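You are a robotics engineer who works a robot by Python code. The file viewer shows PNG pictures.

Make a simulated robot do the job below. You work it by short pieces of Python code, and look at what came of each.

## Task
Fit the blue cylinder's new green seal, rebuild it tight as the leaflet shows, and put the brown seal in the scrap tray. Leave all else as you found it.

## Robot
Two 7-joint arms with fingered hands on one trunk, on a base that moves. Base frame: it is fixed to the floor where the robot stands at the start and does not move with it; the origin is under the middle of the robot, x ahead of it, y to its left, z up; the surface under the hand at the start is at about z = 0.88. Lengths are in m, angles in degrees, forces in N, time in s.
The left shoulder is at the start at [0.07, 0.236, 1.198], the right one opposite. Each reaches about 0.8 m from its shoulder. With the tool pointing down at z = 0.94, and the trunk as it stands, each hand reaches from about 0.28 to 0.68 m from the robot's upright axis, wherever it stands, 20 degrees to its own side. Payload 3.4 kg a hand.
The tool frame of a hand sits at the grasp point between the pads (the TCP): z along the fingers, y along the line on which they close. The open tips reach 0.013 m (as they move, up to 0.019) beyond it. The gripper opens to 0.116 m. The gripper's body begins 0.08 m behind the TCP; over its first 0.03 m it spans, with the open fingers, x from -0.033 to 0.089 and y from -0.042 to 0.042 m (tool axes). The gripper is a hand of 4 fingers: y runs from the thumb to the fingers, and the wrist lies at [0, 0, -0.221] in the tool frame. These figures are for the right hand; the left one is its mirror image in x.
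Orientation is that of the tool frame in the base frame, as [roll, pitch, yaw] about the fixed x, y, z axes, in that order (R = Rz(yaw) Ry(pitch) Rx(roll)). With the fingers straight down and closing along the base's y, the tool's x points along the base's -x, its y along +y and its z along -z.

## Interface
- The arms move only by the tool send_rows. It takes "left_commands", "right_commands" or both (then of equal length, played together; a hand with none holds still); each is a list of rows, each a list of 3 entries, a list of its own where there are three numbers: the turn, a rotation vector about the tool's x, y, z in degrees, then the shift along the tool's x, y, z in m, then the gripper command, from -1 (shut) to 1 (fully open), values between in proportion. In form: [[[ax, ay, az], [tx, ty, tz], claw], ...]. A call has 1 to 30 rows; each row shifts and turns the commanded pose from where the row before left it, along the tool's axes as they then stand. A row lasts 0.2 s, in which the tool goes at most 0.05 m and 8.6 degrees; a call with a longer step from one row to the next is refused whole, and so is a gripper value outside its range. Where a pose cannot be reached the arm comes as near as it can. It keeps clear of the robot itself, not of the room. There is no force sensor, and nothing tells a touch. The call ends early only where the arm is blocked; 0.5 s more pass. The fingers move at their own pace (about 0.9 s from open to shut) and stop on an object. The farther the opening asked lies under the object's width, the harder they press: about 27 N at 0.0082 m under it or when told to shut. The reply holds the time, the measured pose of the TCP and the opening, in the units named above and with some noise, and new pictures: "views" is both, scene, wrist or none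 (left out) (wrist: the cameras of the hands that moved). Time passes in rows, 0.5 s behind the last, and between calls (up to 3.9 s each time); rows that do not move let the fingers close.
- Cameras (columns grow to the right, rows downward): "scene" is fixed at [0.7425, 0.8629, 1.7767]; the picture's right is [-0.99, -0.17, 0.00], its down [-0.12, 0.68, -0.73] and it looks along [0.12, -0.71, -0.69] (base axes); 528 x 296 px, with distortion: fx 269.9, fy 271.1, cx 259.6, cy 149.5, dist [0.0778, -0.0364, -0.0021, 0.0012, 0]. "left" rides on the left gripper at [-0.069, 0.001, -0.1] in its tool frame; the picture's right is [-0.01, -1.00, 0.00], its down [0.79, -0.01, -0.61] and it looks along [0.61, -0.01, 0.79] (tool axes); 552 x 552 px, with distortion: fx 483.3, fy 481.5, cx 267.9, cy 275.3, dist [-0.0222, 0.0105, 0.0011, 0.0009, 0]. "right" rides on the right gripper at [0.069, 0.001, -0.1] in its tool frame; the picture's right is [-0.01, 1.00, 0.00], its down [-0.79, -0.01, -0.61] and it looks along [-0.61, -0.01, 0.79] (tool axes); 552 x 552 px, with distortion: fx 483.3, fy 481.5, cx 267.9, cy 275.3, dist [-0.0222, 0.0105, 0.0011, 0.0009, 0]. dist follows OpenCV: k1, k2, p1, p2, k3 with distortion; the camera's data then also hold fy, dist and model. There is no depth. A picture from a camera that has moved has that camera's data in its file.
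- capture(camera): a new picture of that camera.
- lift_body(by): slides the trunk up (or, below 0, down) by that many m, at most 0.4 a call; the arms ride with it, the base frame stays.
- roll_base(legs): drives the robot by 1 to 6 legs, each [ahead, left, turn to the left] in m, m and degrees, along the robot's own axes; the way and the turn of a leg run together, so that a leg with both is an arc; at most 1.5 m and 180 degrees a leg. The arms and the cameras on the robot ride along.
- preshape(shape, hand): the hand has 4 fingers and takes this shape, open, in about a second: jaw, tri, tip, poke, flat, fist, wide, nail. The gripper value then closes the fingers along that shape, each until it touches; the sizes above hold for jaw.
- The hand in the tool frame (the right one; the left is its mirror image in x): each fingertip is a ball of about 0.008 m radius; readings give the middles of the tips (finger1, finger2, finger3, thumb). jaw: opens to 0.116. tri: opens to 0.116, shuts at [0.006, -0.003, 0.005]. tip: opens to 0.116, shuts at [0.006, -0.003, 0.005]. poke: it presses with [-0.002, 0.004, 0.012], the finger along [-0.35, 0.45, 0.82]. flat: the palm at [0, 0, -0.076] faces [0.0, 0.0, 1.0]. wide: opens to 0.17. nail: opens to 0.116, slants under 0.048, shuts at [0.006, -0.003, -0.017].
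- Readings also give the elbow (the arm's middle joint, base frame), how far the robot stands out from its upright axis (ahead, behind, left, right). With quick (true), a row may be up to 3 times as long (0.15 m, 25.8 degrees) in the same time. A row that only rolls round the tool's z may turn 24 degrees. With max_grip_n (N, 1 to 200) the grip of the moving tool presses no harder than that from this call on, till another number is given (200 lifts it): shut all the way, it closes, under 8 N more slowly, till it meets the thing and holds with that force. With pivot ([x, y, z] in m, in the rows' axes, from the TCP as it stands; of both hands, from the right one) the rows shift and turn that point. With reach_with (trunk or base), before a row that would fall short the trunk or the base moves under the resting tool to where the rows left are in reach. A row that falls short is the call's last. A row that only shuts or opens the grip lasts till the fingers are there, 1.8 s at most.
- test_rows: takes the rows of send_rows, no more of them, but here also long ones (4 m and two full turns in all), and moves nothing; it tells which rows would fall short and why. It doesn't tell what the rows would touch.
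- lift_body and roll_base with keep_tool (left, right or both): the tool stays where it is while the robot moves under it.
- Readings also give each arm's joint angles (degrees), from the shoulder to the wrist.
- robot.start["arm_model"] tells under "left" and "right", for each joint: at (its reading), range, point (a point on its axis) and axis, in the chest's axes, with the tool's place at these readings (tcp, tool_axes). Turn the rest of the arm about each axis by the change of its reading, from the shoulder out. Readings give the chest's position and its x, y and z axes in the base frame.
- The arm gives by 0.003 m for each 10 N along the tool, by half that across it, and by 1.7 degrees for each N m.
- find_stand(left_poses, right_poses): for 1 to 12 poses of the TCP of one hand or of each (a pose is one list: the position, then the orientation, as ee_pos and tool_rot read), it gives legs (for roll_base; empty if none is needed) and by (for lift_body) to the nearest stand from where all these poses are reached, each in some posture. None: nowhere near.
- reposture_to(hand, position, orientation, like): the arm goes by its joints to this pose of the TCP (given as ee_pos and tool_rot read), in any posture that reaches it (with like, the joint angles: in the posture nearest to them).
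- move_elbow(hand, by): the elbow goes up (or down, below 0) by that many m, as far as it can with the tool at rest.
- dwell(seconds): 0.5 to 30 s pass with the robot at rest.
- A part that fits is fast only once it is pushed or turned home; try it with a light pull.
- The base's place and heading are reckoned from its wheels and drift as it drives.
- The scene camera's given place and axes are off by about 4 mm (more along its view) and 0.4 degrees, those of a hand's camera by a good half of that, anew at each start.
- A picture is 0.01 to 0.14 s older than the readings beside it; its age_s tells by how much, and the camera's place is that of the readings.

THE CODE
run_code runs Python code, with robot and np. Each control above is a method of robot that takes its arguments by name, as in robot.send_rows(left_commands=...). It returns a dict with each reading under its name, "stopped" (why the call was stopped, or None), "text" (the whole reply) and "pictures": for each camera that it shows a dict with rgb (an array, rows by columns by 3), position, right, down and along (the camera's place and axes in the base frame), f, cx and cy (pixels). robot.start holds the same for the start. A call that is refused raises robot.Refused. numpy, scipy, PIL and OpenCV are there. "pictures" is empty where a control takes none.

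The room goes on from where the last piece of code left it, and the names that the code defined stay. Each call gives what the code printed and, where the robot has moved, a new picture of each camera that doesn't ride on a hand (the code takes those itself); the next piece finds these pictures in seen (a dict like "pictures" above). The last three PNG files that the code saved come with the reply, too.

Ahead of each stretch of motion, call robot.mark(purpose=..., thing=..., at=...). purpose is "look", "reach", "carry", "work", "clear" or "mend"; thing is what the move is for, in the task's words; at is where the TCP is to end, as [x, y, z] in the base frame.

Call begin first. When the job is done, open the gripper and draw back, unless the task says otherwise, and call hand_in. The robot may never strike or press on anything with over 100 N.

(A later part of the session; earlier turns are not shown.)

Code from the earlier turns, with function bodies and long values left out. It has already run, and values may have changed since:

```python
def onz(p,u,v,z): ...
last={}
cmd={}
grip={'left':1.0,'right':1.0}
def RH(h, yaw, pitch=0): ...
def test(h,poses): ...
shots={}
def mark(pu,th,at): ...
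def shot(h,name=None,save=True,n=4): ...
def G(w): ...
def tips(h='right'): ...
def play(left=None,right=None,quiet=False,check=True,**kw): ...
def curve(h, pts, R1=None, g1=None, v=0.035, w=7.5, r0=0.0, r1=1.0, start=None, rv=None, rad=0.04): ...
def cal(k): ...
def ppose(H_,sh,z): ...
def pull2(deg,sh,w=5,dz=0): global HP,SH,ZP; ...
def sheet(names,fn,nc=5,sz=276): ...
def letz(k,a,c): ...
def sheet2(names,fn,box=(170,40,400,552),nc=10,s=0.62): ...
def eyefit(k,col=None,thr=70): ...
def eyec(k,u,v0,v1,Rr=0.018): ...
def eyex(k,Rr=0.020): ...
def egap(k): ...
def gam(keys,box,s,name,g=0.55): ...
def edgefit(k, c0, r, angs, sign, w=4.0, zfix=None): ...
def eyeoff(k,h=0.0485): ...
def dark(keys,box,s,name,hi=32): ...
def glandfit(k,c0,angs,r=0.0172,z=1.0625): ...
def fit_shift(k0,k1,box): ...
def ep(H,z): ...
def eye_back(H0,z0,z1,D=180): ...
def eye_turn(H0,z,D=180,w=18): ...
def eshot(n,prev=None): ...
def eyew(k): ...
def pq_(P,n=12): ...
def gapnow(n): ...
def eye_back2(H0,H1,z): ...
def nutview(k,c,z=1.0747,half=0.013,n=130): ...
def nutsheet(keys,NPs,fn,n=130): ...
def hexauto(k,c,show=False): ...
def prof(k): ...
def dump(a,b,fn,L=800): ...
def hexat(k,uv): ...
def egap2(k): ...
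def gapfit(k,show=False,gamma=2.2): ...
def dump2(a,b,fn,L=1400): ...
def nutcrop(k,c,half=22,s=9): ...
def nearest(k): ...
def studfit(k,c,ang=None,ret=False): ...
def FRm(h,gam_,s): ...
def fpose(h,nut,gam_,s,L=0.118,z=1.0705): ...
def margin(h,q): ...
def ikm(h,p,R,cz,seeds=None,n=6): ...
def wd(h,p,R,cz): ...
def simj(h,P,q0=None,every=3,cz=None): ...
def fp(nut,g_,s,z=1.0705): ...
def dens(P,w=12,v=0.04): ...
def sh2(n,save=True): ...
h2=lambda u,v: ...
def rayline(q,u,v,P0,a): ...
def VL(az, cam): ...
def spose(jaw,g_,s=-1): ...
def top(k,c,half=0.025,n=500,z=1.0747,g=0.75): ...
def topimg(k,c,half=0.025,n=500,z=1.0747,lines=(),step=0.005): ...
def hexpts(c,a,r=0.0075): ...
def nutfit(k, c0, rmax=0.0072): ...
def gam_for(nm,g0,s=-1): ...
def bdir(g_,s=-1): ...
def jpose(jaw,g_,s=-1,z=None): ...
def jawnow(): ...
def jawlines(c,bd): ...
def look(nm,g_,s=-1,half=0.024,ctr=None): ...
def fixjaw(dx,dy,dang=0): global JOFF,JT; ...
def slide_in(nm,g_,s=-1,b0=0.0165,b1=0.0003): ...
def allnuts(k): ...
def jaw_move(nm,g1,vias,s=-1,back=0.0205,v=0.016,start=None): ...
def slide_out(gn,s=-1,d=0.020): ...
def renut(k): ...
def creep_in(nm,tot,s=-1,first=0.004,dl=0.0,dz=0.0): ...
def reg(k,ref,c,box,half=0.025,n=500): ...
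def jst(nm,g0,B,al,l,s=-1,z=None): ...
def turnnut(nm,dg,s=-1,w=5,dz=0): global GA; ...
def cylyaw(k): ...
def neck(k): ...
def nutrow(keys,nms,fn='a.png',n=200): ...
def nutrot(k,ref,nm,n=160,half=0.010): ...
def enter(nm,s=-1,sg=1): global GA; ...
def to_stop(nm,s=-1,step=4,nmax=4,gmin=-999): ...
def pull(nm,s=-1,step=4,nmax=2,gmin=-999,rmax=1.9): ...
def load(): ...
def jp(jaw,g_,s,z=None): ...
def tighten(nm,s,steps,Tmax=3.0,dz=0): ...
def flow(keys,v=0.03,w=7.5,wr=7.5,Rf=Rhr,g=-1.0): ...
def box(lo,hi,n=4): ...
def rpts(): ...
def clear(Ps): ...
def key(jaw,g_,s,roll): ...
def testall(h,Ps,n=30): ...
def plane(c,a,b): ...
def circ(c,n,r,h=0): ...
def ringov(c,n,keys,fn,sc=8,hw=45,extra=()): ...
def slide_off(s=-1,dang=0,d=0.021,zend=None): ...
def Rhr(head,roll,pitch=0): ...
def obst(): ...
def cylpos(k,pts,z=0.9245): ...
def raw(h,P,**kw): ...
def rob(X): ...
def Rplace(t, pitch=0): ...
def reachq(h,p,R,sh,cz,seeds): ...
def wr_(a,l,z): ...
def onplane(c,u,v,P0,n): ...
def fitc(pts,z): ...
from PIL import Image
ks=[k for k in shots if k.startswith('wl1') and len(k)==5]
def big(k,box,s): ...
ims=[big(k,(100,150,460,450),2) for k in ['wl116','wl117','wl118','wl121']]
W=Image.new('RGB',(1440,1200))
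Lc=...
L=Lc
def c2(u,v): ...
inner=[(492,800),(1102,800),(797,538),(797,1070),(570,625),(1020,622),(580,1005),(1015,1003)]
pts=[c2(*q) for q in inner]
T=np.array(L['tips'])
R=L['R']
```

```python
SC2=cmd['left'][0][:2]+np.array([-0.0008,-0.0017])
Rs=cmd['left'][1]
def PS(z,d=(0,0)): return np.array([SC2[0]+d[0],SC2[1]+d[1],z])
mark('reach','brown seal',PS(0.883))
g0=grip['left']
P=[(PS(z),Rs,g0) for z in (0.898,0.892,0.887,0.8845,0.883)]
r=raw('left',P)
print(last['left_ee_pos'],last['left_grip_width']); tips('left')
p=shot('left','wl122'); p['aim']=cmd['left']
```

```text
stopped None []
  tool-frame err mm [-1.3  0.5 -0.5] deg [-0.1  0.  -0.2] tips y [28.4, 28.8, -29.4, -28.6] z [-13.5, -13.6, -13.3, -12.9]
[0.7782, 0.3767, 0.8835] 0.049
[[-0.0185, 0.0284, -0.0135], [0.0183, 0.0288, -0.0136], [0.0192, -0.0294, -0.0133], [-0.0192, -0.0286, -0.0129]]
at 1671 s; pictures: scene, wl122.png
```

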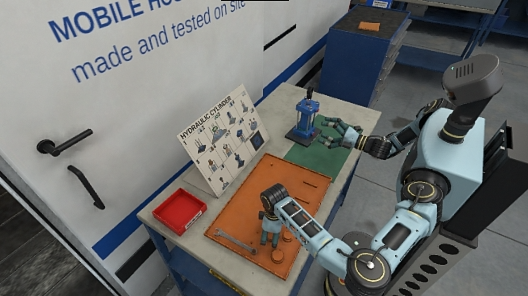

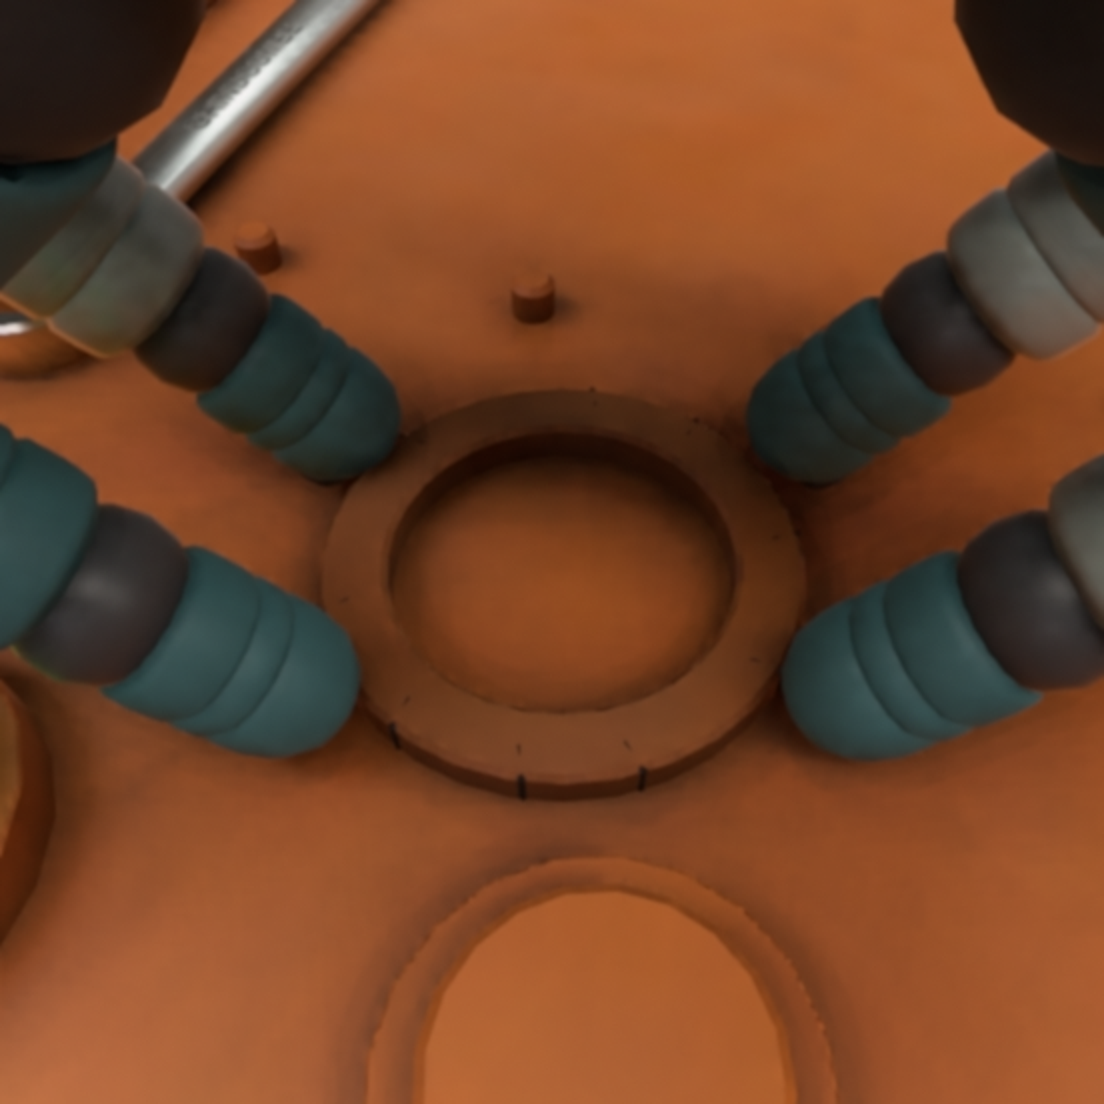

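```python
def gam(k,box,s,g=0.55):
    a=shots[k]['rgb'].astype(float)/255
    a=(a**g*255).astype(np.uint8)
    im=Image.fromarray(a).crop(box); return im.resize((im.width*s,im.height*s),Image.BICUBIC)
p=shot('left','wl122b',save=False,n=12); p['aim']=cmd['left']
W=Image.new('RGB',(1600,1600))
W.paste(gam('wl122b',(130,175,230,275),8),(0,0)); W.paste(gam('wl122b',(340,175,440,275),8),(800,0))
W.paste(gam('wl122b',(120,295,220,395),8),(0,800)); W.paste(gam('wl122b',(355,295,455,395),8),(800,800))
W.save('a.png')
```

```text
at 1671 s; pictures: a.png
```

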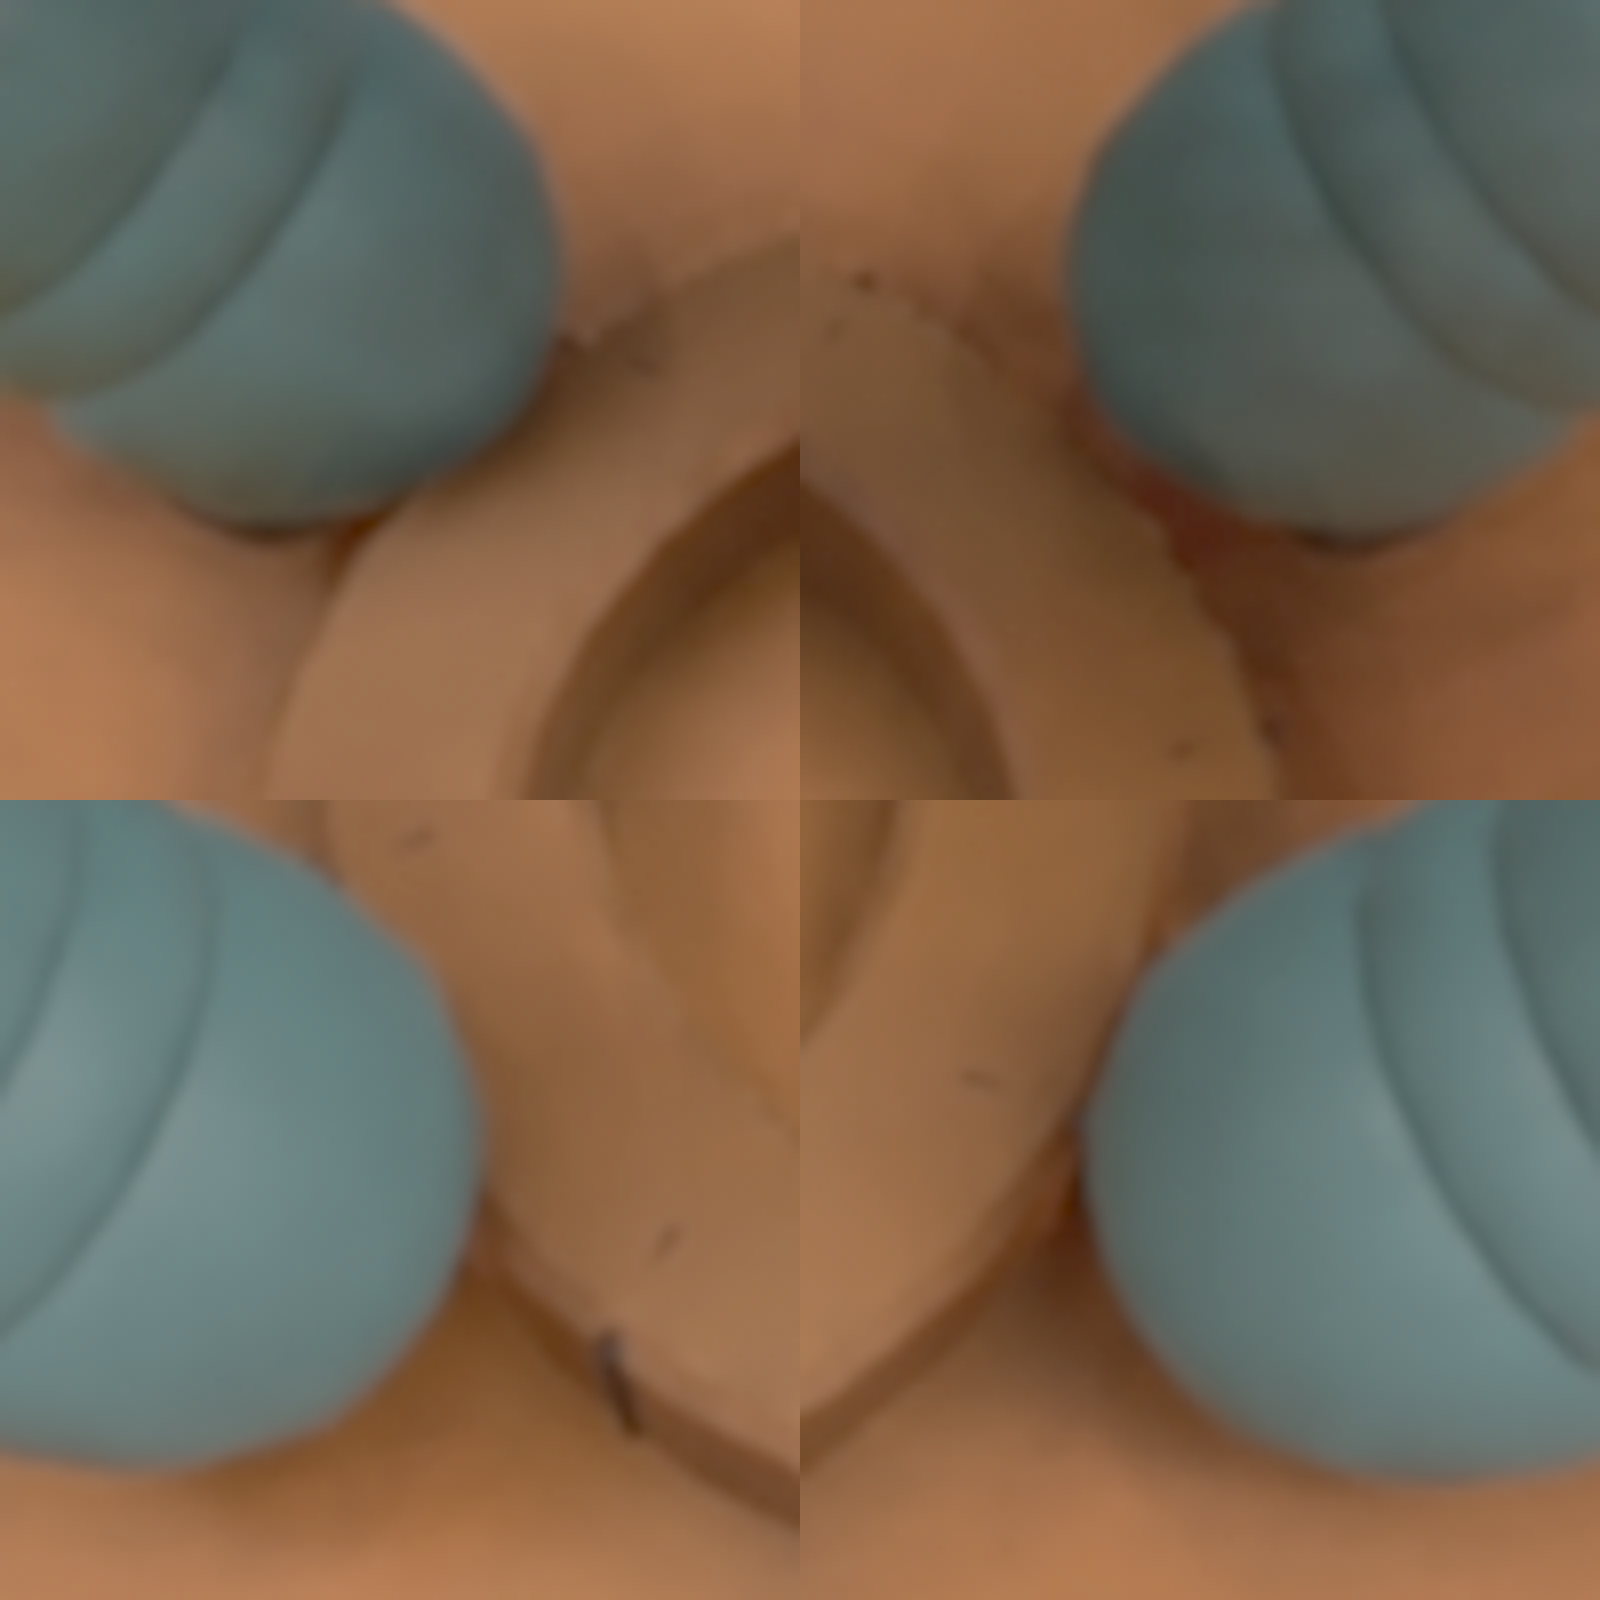

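```python
P=[(PS(0.881,(0,0.0005)),Rs,g0)]*2
r=raw('left',P)
print(last['left_ee_pos'],last['left_grip_width']); tips('left')
p=shot('left','wl123',n=8); p['aim']=cmd['left']
for k in ['wl121','wl122b','wl123']:
    L=cal(k)
W=Image.new('RGB',(1600,1600))
W.paste(gam('wl123',(130,175,230,275),8),(0,0)); W.paste(gam('wl123',(340,175,440,275),8),(800,0))
W.paste(gam('wl123',(120,295,220,395),8),(0,800)); W.paste(gam('wl123',(355,295,455,395),8),(800,800))
W.save('a.png')
```

```text
stopped None []
  tool-frame err mm [ 0.9  0.2 -2. ] deg [-0.1  0.  -0.1] tips y [28.4, 28.8, -29.4, -28.6] z [-13.5, -13.6, -13.3, -12.9]
[0.7804, 0.3773, 0.883] 0.0486
[[-0.0185, 0.0284, -0.0135], [0.0183, 0.0288, -0.0136], [0.0192, -0.0294, -0.0133], [-0.0192, -0.0286, -0.0129]]
at 1672 s; pictures: scene, wl123.png, a.png
```

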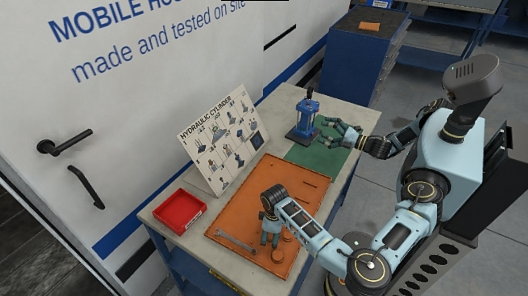

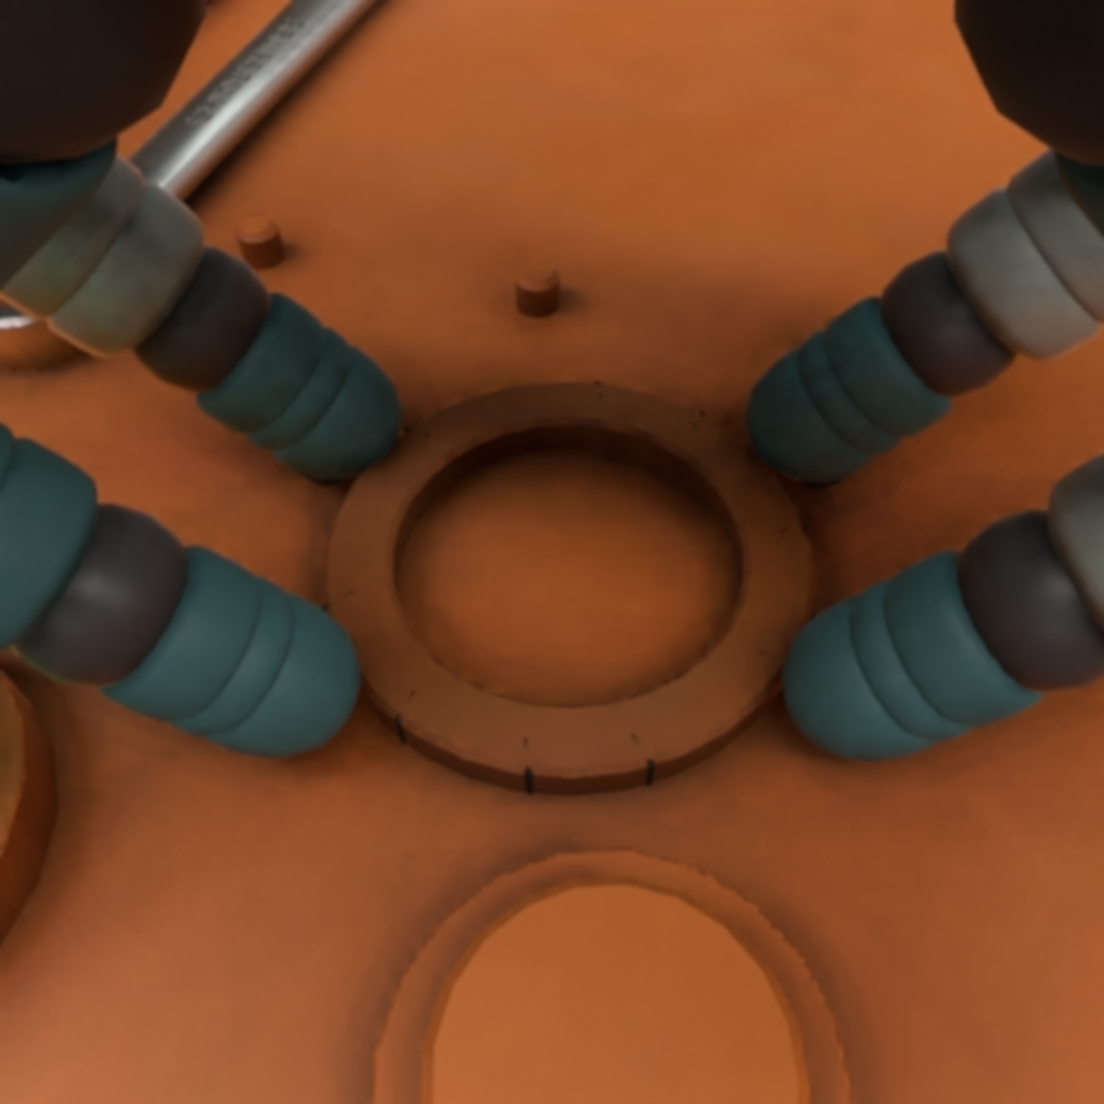

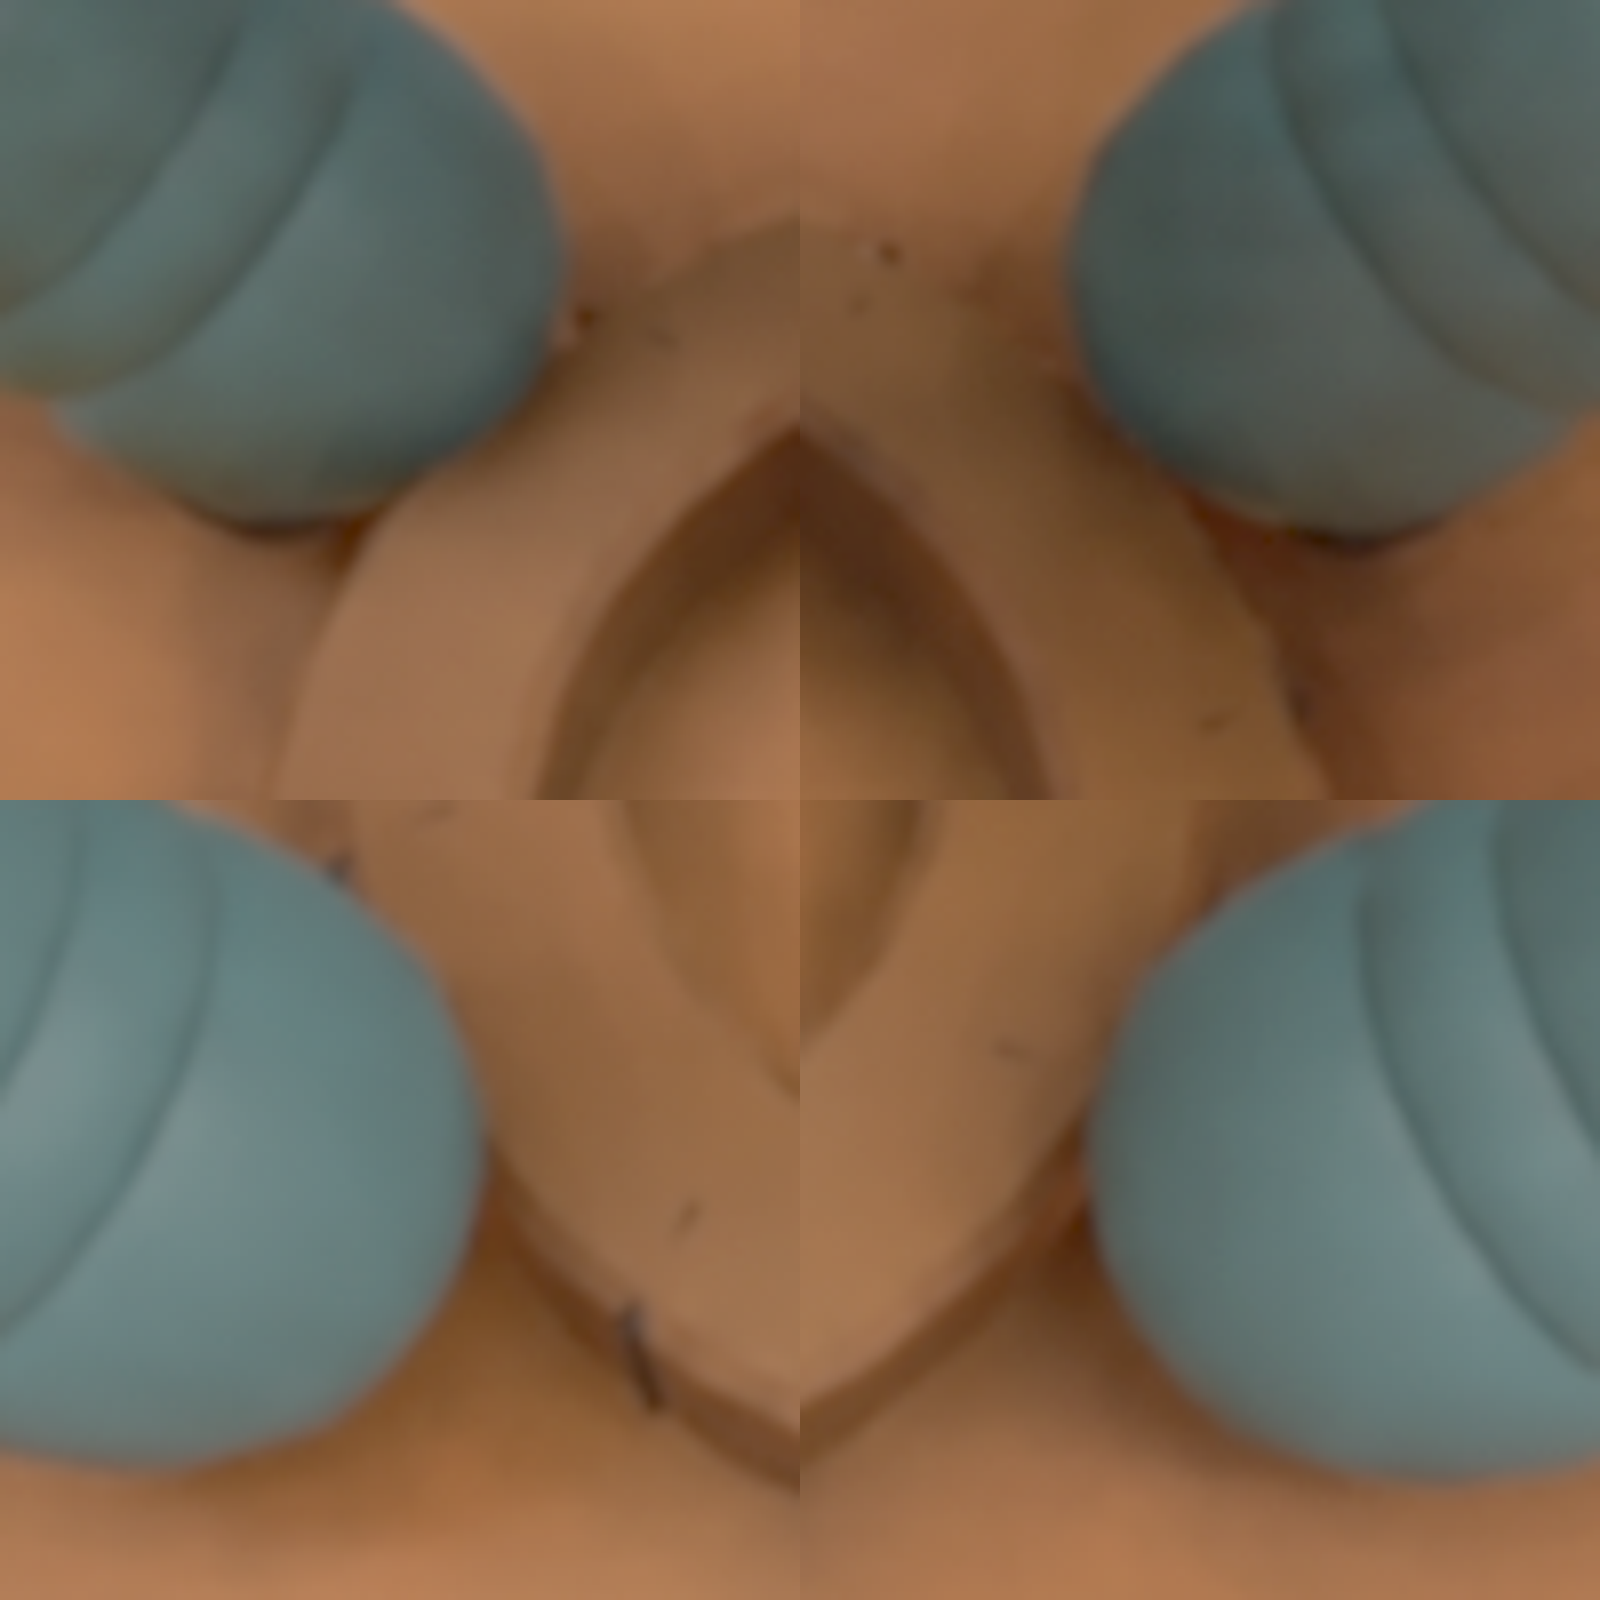

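```python
mark('reach','brown seal',PS(0.8795))
P=[(PS(0.8798,(0,0.0005)),Rs,g0),(PS(0.8795,(0,0.0005)),Rs,-1.0),(PS(0.8795,(0,0.0005)),Rs,-1.0)]
r=raw('left',P,max_grip_n=5)
print(last['left_ee_pos'],last['left_grip_width']); tips('left')
def quad(k):
    W=Image.new('RGB',(1600,1600))
    W.paste(gam(k,(140,175,240,275),8),(0,0)); W.paste(gam(k,(330,175,430,275),8),(800,0))
    W.paste(gam(k,(130,295,230,395),8),(0,800)); W.paste(gam(k,(345,295,445,395),8),(800,800))
    W.save('a.png')
p=shot('left','wl124',n=8); p['aim']=cmd['left']; quad('wl124')
```

```text
stopped None []
  tool-frame err mm [-1.  -0.2 -1. ] deg [-0.1  0.  -0.2] tips y [26.6, 27.5, -27.3, -26.2] z [-15.0, -14.9, -15.7, -14.3]
[0.7786, 0.3778, 0.8805] 0.0415
[[-0.0194, 0.0266, -0.015], [0.0187, 0.0275, -0.0149], [0.0186, -0.0273, -0.0157], [-0.019, -0.0262, -0.0143]]
at 1673 s; pictures: scene, wl124.png, a.png
```

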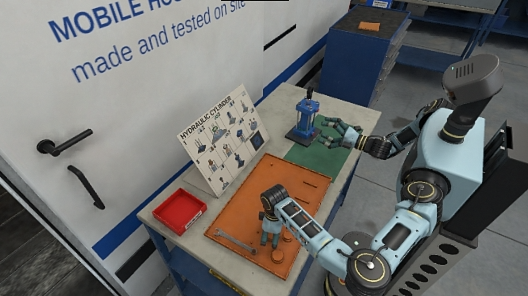

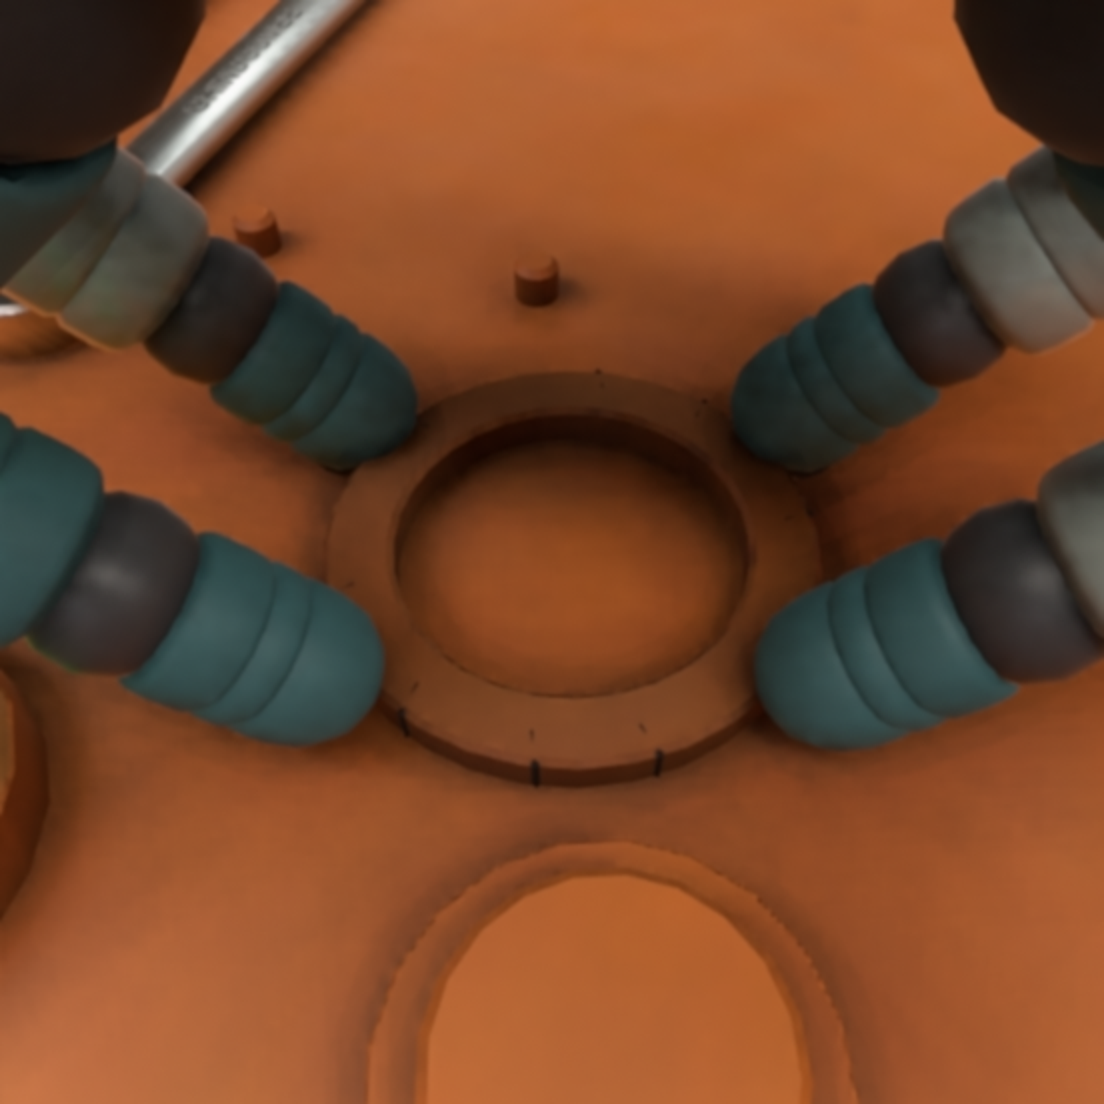

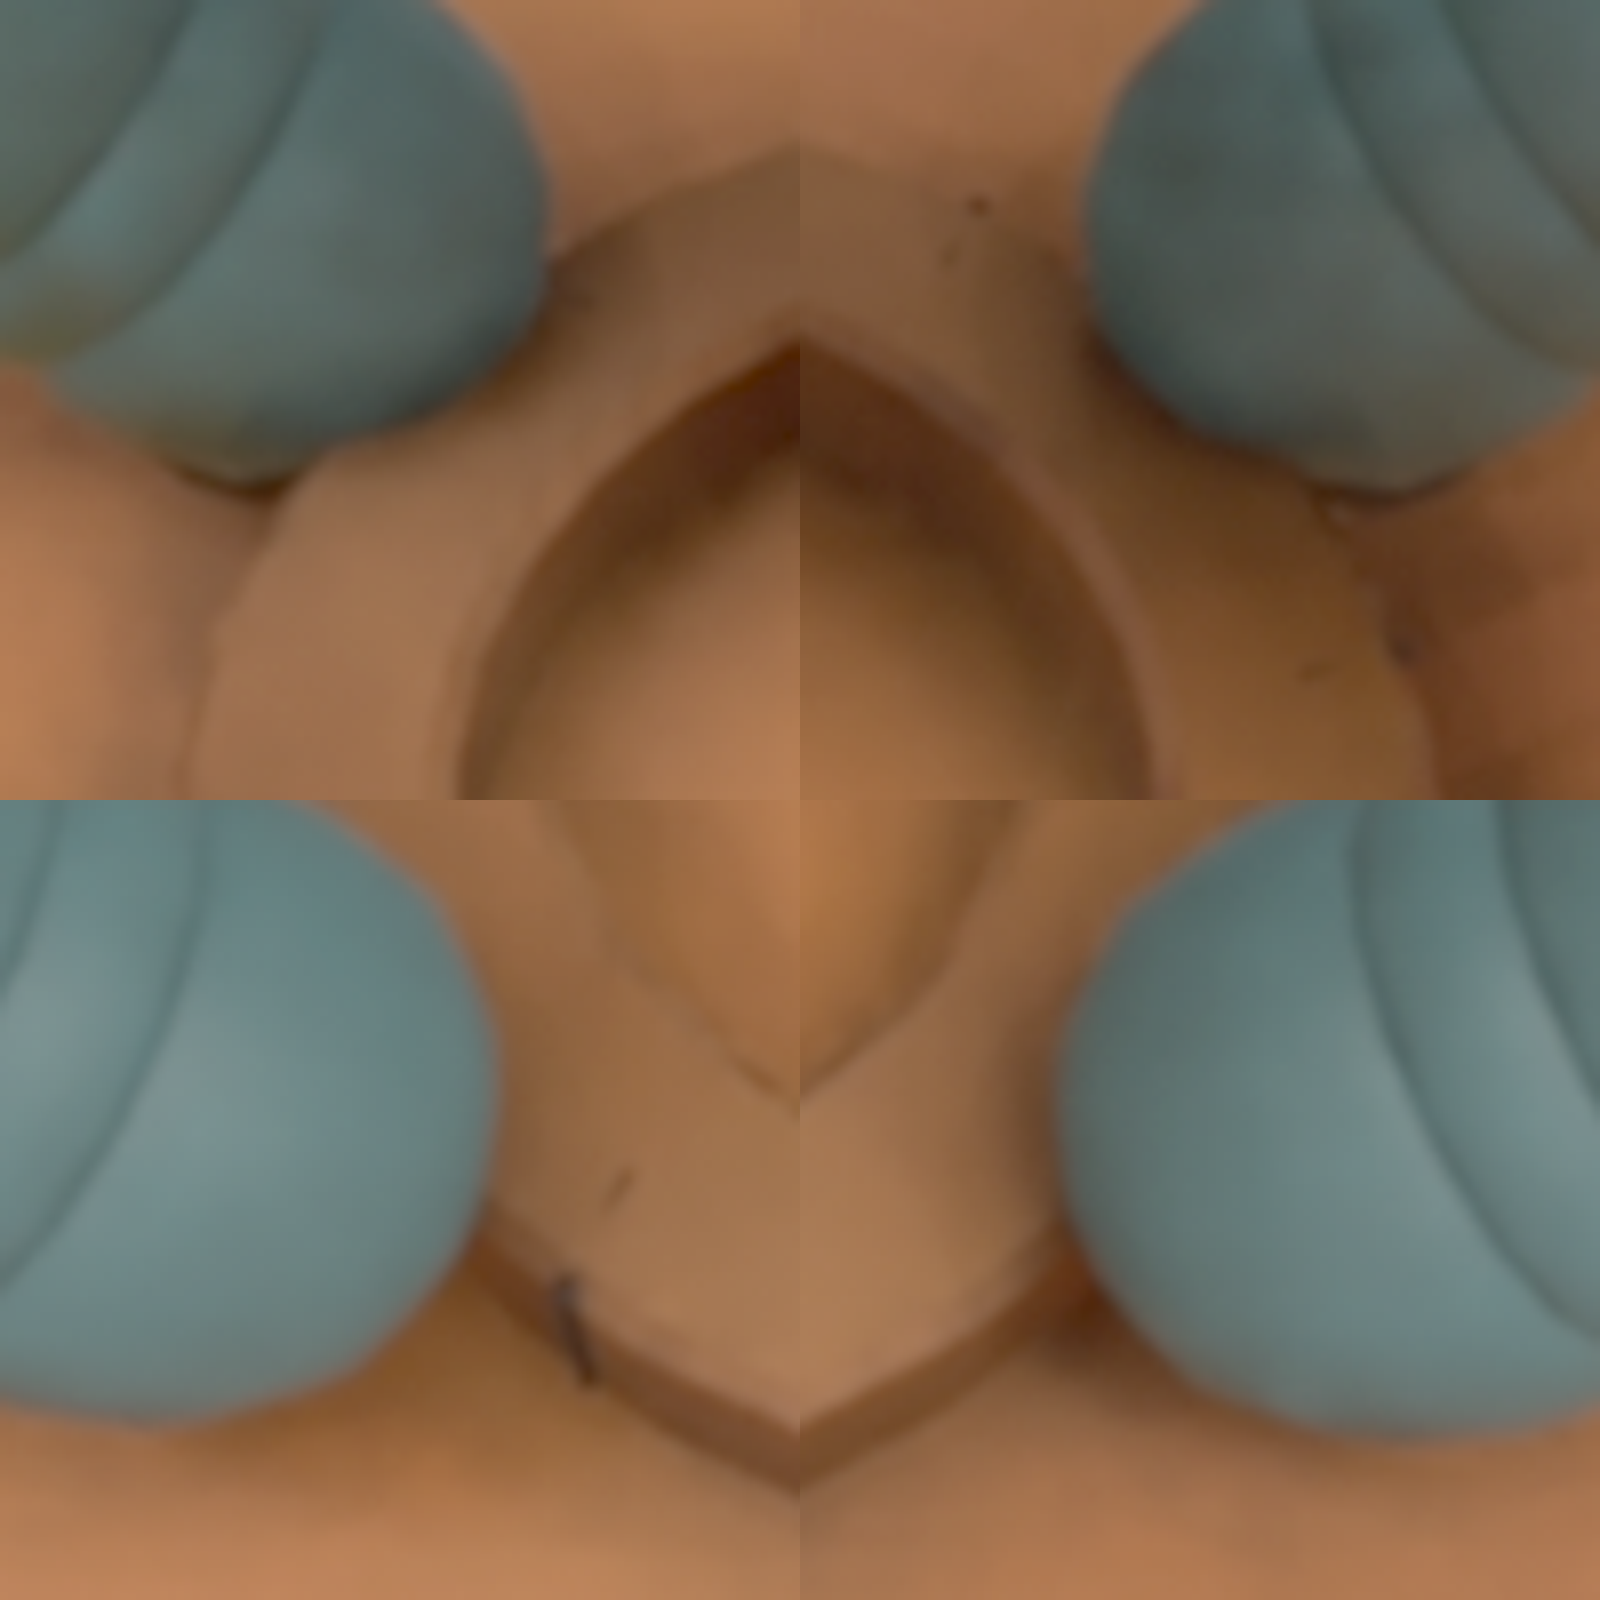

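```python
Rd=RH('left',-1,52); Pd=wr_(0.768,0.495,0.927)
mark('carry','brown seal',Pd)
P=[(PS(z,(0,0.0005)),Rs,-1.0) for z in (0.881,0.8825,0.885,0.889,0.895,0.902)]
r=raw('left',P)
print(last['left_ee_pos'],last['left_grip_width']); tips('left')
p=shot('left','wl125',n=2); p['aim']=cmd['left']
```

```text
stopped None []
  tool-frame err mm [-2.9  0.4 -0.1] deg [-0.1  0.  -0.1] tips y [23.8, 24.4, -25.2, -25.0] z [-15.2, -15.9, -15.2, -15.5]
[0.7766, 0.3774, 0.9021] 0.0391
[[-0.0184, 0.0238, -0.0152], [0.0192, 0.0244, -0.0159], [0.0191, -0.0252, -0.0152], [-0.0182, -0.025, -0.0155]]
at 1674 s; pictures: scene, wl125.png
```

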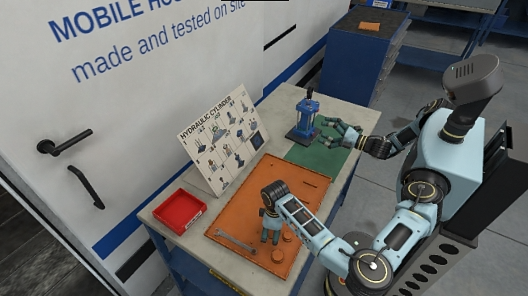

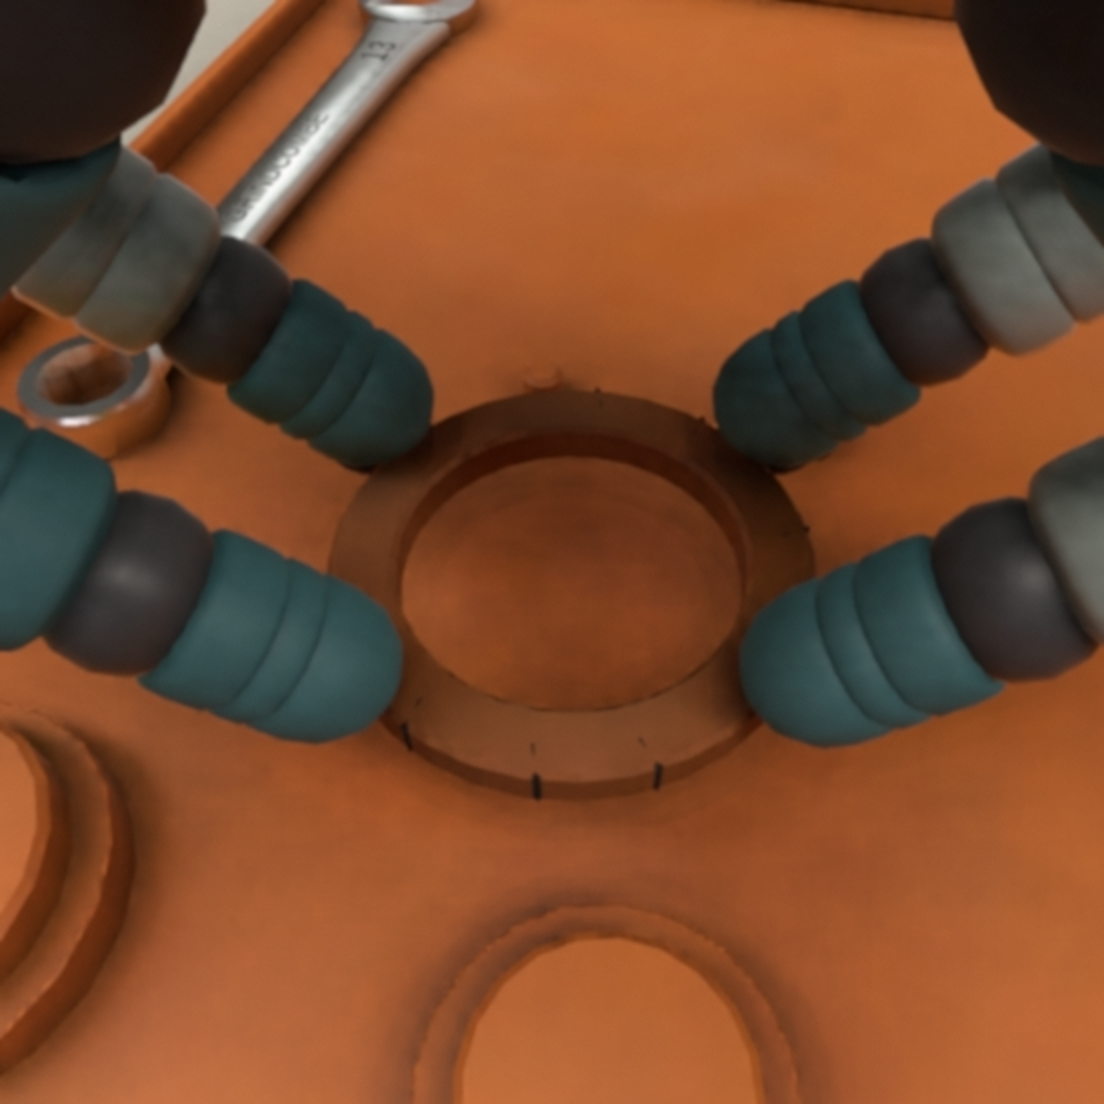

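```python
print(rob(cmd['left'][0]))
pts=[wr_(0.46,0.422,0.935),wr_(0.62,0.475,0.962),wr_(0.765,0.495,0.958)]
P=curve('left',pts,R1=Rd,g1=-1.0,v=0.025,w=4.5)
print(len(P))
testall('left',P+[(Pd,Rd,-1.0)])
print(last['left_grip_width'])
```

```text
[0.436 0.411 0.902]
17
every row is in reach
left fingertips at the last pose, as now bent (base frame): [[1.095, 0.315, 0.922], [1.118, 0.314, 0.952], [1.12, 0.364, 0.952], [1.096, 0.364, 0.922]]
0.0391
at 1674 s; pictures: scene
```

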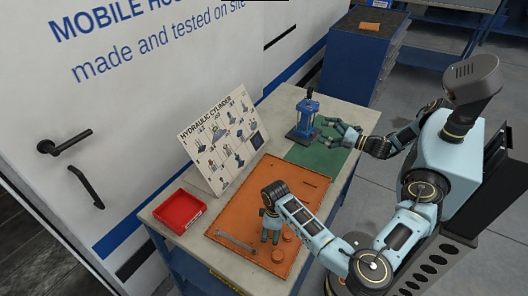

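```python
q=shot('left','wl125b',save=False,n=1)
d=np.abs(q['rgb'].astype(float)-shots['wl125']['rgb'].astype(float)).mean(); print('picture change',d)
if d<6:
    r=play(left=P)
    print(last['left_ee_pos'],last['left_grip_width']); tips('left')
p=shot('left','wl126',n=2); p['aim']=cmd['left']
```

```text
picture change 3.4830731901561296
left pos [1.1182 0.3405 0.9576] err mm [ 1.1  0.9 -0.4] deg [ 0.   0.1 -0.1] w 0.0384 q [79.0, 38.9, -71.0, 35.8, -123.2, 40.4, 113.8] t 1679.0
[1.1182, 0.3405, 0.9576] 0.0384
[[-0.0184, 0.0238, -0.0152], [0.0184, 0.0241, -0.0165], [0.0188, -0.0231, -0.0161], [-0.0189, -0.0242, -0.0151]]
at 1679 s; pictures: scene, wl126.png
```

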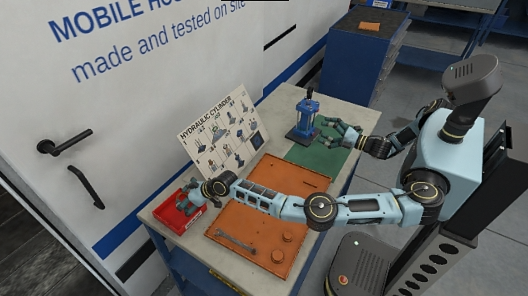

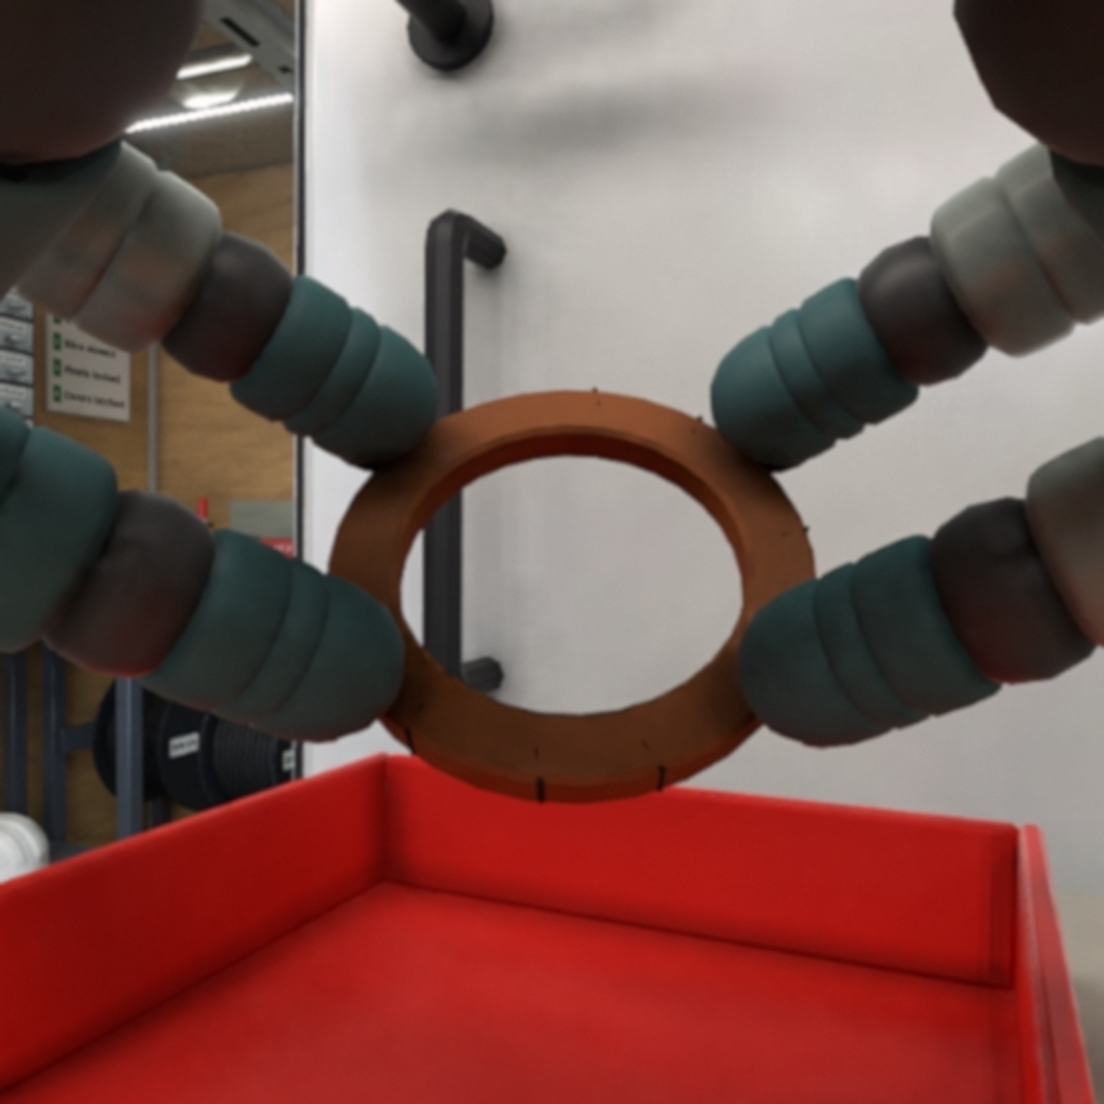

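```python
L=cal('wl126')
for n,(u,v),z in [('rimFL',(385,755),0.9135),('rimFR',(1035,826),0.9135),('flFL',(385,883),0.882),('flFR',(1012,988),0.882),('rimL',(5,882),0.9135),('rimR',(1092,1100),0.9135),('flL',(5,1090),0.882)]:
    X=onz(L,*h2(u,v),z); print(n,rob(X))
for th,a,z in [(52,0.78,0.925),(46,0.775,0.92),(42,0.775,0.915),(38,0.775,0.912),(38,0.765,0.912),(34,0.765,0.908)]:
    print(th,a,z); test('left',[(wr_(a,0.503,z),RH('left',-3,th),-1.0)])
```

```text
rimFL [0.852 0.573 0.914]
rimFR [0.844 0.434 0.914]
flFL [0.853 0.574 0.882]
flFR [0.846 0.437 0.882]
rimL [0.756 0.581 0.914]
rimR [0.75  0.439 0.914]
flL [0.756 0.582 0.882]
52 0.78 0.925
left hand would fall short: row 1 (row 1: the arm is stretched; short by 0.012 m and 1.0 degrees; no clear posture reaches the last pose from here; it does with the base 0.1 m ahead and 0.0 to the left; with reach_with the robot looks for a place from which the rows are in reach)
left fingertips at the last pose, as now bent (base frame): [[1.108, 0.319, 0.921], [1.132, 0.318, 0.95], [1.134, 0.366, 0.95], [1.111, 0.367, 0.92]]
46 0.775 0.92
left hand would fall short: row 1 (row 1: the arm is stretched; short by 0.019 m and 3.0 degrees; no clear posture reaches the last pose from here; it does with the base 0.1 m ahead and 0.0 to the left; with reach_with the robot looks for a place from which the rows are in reach)
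left fingertips at the last pose, as now bent (base frame): [[1.103, 0.321, 0.918], [1.13, 0.32, 0.945], [1.132, 0.368, 0.945], [1.106, 0.369, 0.918]]
42 0.775 0.915
left hand would fall short: row 1 (row 1: the arm is stretched; short by 0.029 m and 7.0 degrees; no clear posture reaches the last pose from here; it does with the base 0.1 m ahead and 0.0 to the left; with reach_with the robot looks for a place from which the rows are in reach)
left fingertips at the last pose, as now bent (base frame): [[1.103, 0.321, 0.915], [1.131, 0.32, 0.94], [1.134, 0.368, 0.94], [1.106, 0.369, 0.915]]
38 0.775 0.912
left hand would fall short: row 1 (row 1: the arm is stretched; short by 0.034 m and 10.0 degrees; no clear posture reaches the last pose from here; it does with the base 0.1 m ahead and 0.0 to the left; with reach_with the robot looks for a place from which the rows are in reach)
left fingertips at the last pose, as now bent (base frame): [[1.103, 0.321, 0.913], [1.133, 0.32, 0.937], [1.136, 0.368, 0.937], [1.106, 0.369, 0.913]]
38 0.765 0.912
left hand would fall short: row 1 (row 1: the arm is stretched; short by 0.03 m and 9.0 degrees; no clear posture reaches the last pose from here; it does with the base 0.1 m ahead and 0.0 to the left; with reach_with the robot looks for a place from which the rows are in reach)
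left fingertips at the last pose, as now bent (base frame): [[1.094, 0.325, 0.914], [1.124, 0.323, 0.937], [1.126, 0.371, 0.937], [1.096, 0.373, 0.913]]
34 0.765 0.908
left hand would fall short: row 1 (row 1: the arm is stretched; short by 0.035 m and 13.0 degrees; no clear posture reaches the last pose from here; it does with the base 0.1 m ahead and 0.0 to the left; with reach_with the robot looks for a place from which the rows are in reach)
left fingertips at the last pose, as now bent (base frame): [[1.094, 0.325, 0.911], [1.125, 0.323, 0.933], [1.128, 0.371, 0.933], [1.096, 0.373, 0.911]]
at 1679 s; pictures: scene
```

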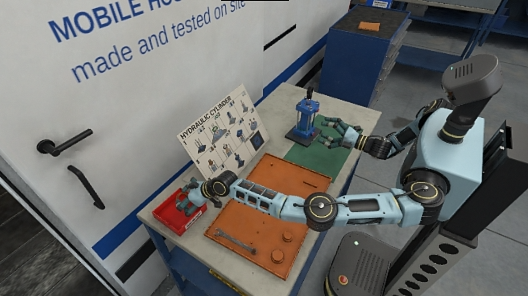

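```python
Pd=wr_(0.767,0.496,0.926)
mark('carry','brown seal',Pd)
P=[(wr_(0.767,0.496,z),Rd,-1.0) for z in (0.952,0.942,0.933,0.928,0.926)]
r=play(left=P)
print(last['left_ee_pos'],last['left_grip_width'])
if np.linalg.norm(np.array(last['left_ee_pos'])-Pd)<0.006:
    mark('clear','brown seal',Pd)
    r=play(left=[(Pd,Rd,G(0.058))]*2)
tips('left')
p=shot('left','wl127',n=2); p['aim']=cmd['left']
```

```text
left pos [1.1203 0.3404 0.9277] err mm [1.  0.5 1.7] deg [ 0.   0.1 -0.1] w 0.0384 q [76.4, 36.6, -70.9, 31.5, -122.7, 36.4, 112.8] t 1680.3
[1.1203, 0.3404, 0.9277] 0.0384
left pos [1.1201 0.3405 0.9276] err mm [0.8 0.6 1.6] deg [ 0.   0.1 -0.1] w 0.058 q [76.4, 36.6, -70.9, 31.5, -122.7, 36.4, 112.8] t 1681.5
[[-0.0195, 0.0362, -0.0064], [0.0186, 0.036, -0.0068], [0.0195, -0.0358, -0.0061], [-0.0194, -0.0362, -0.0072]]
at 1682 s; pictures: scene, wl127.png
```

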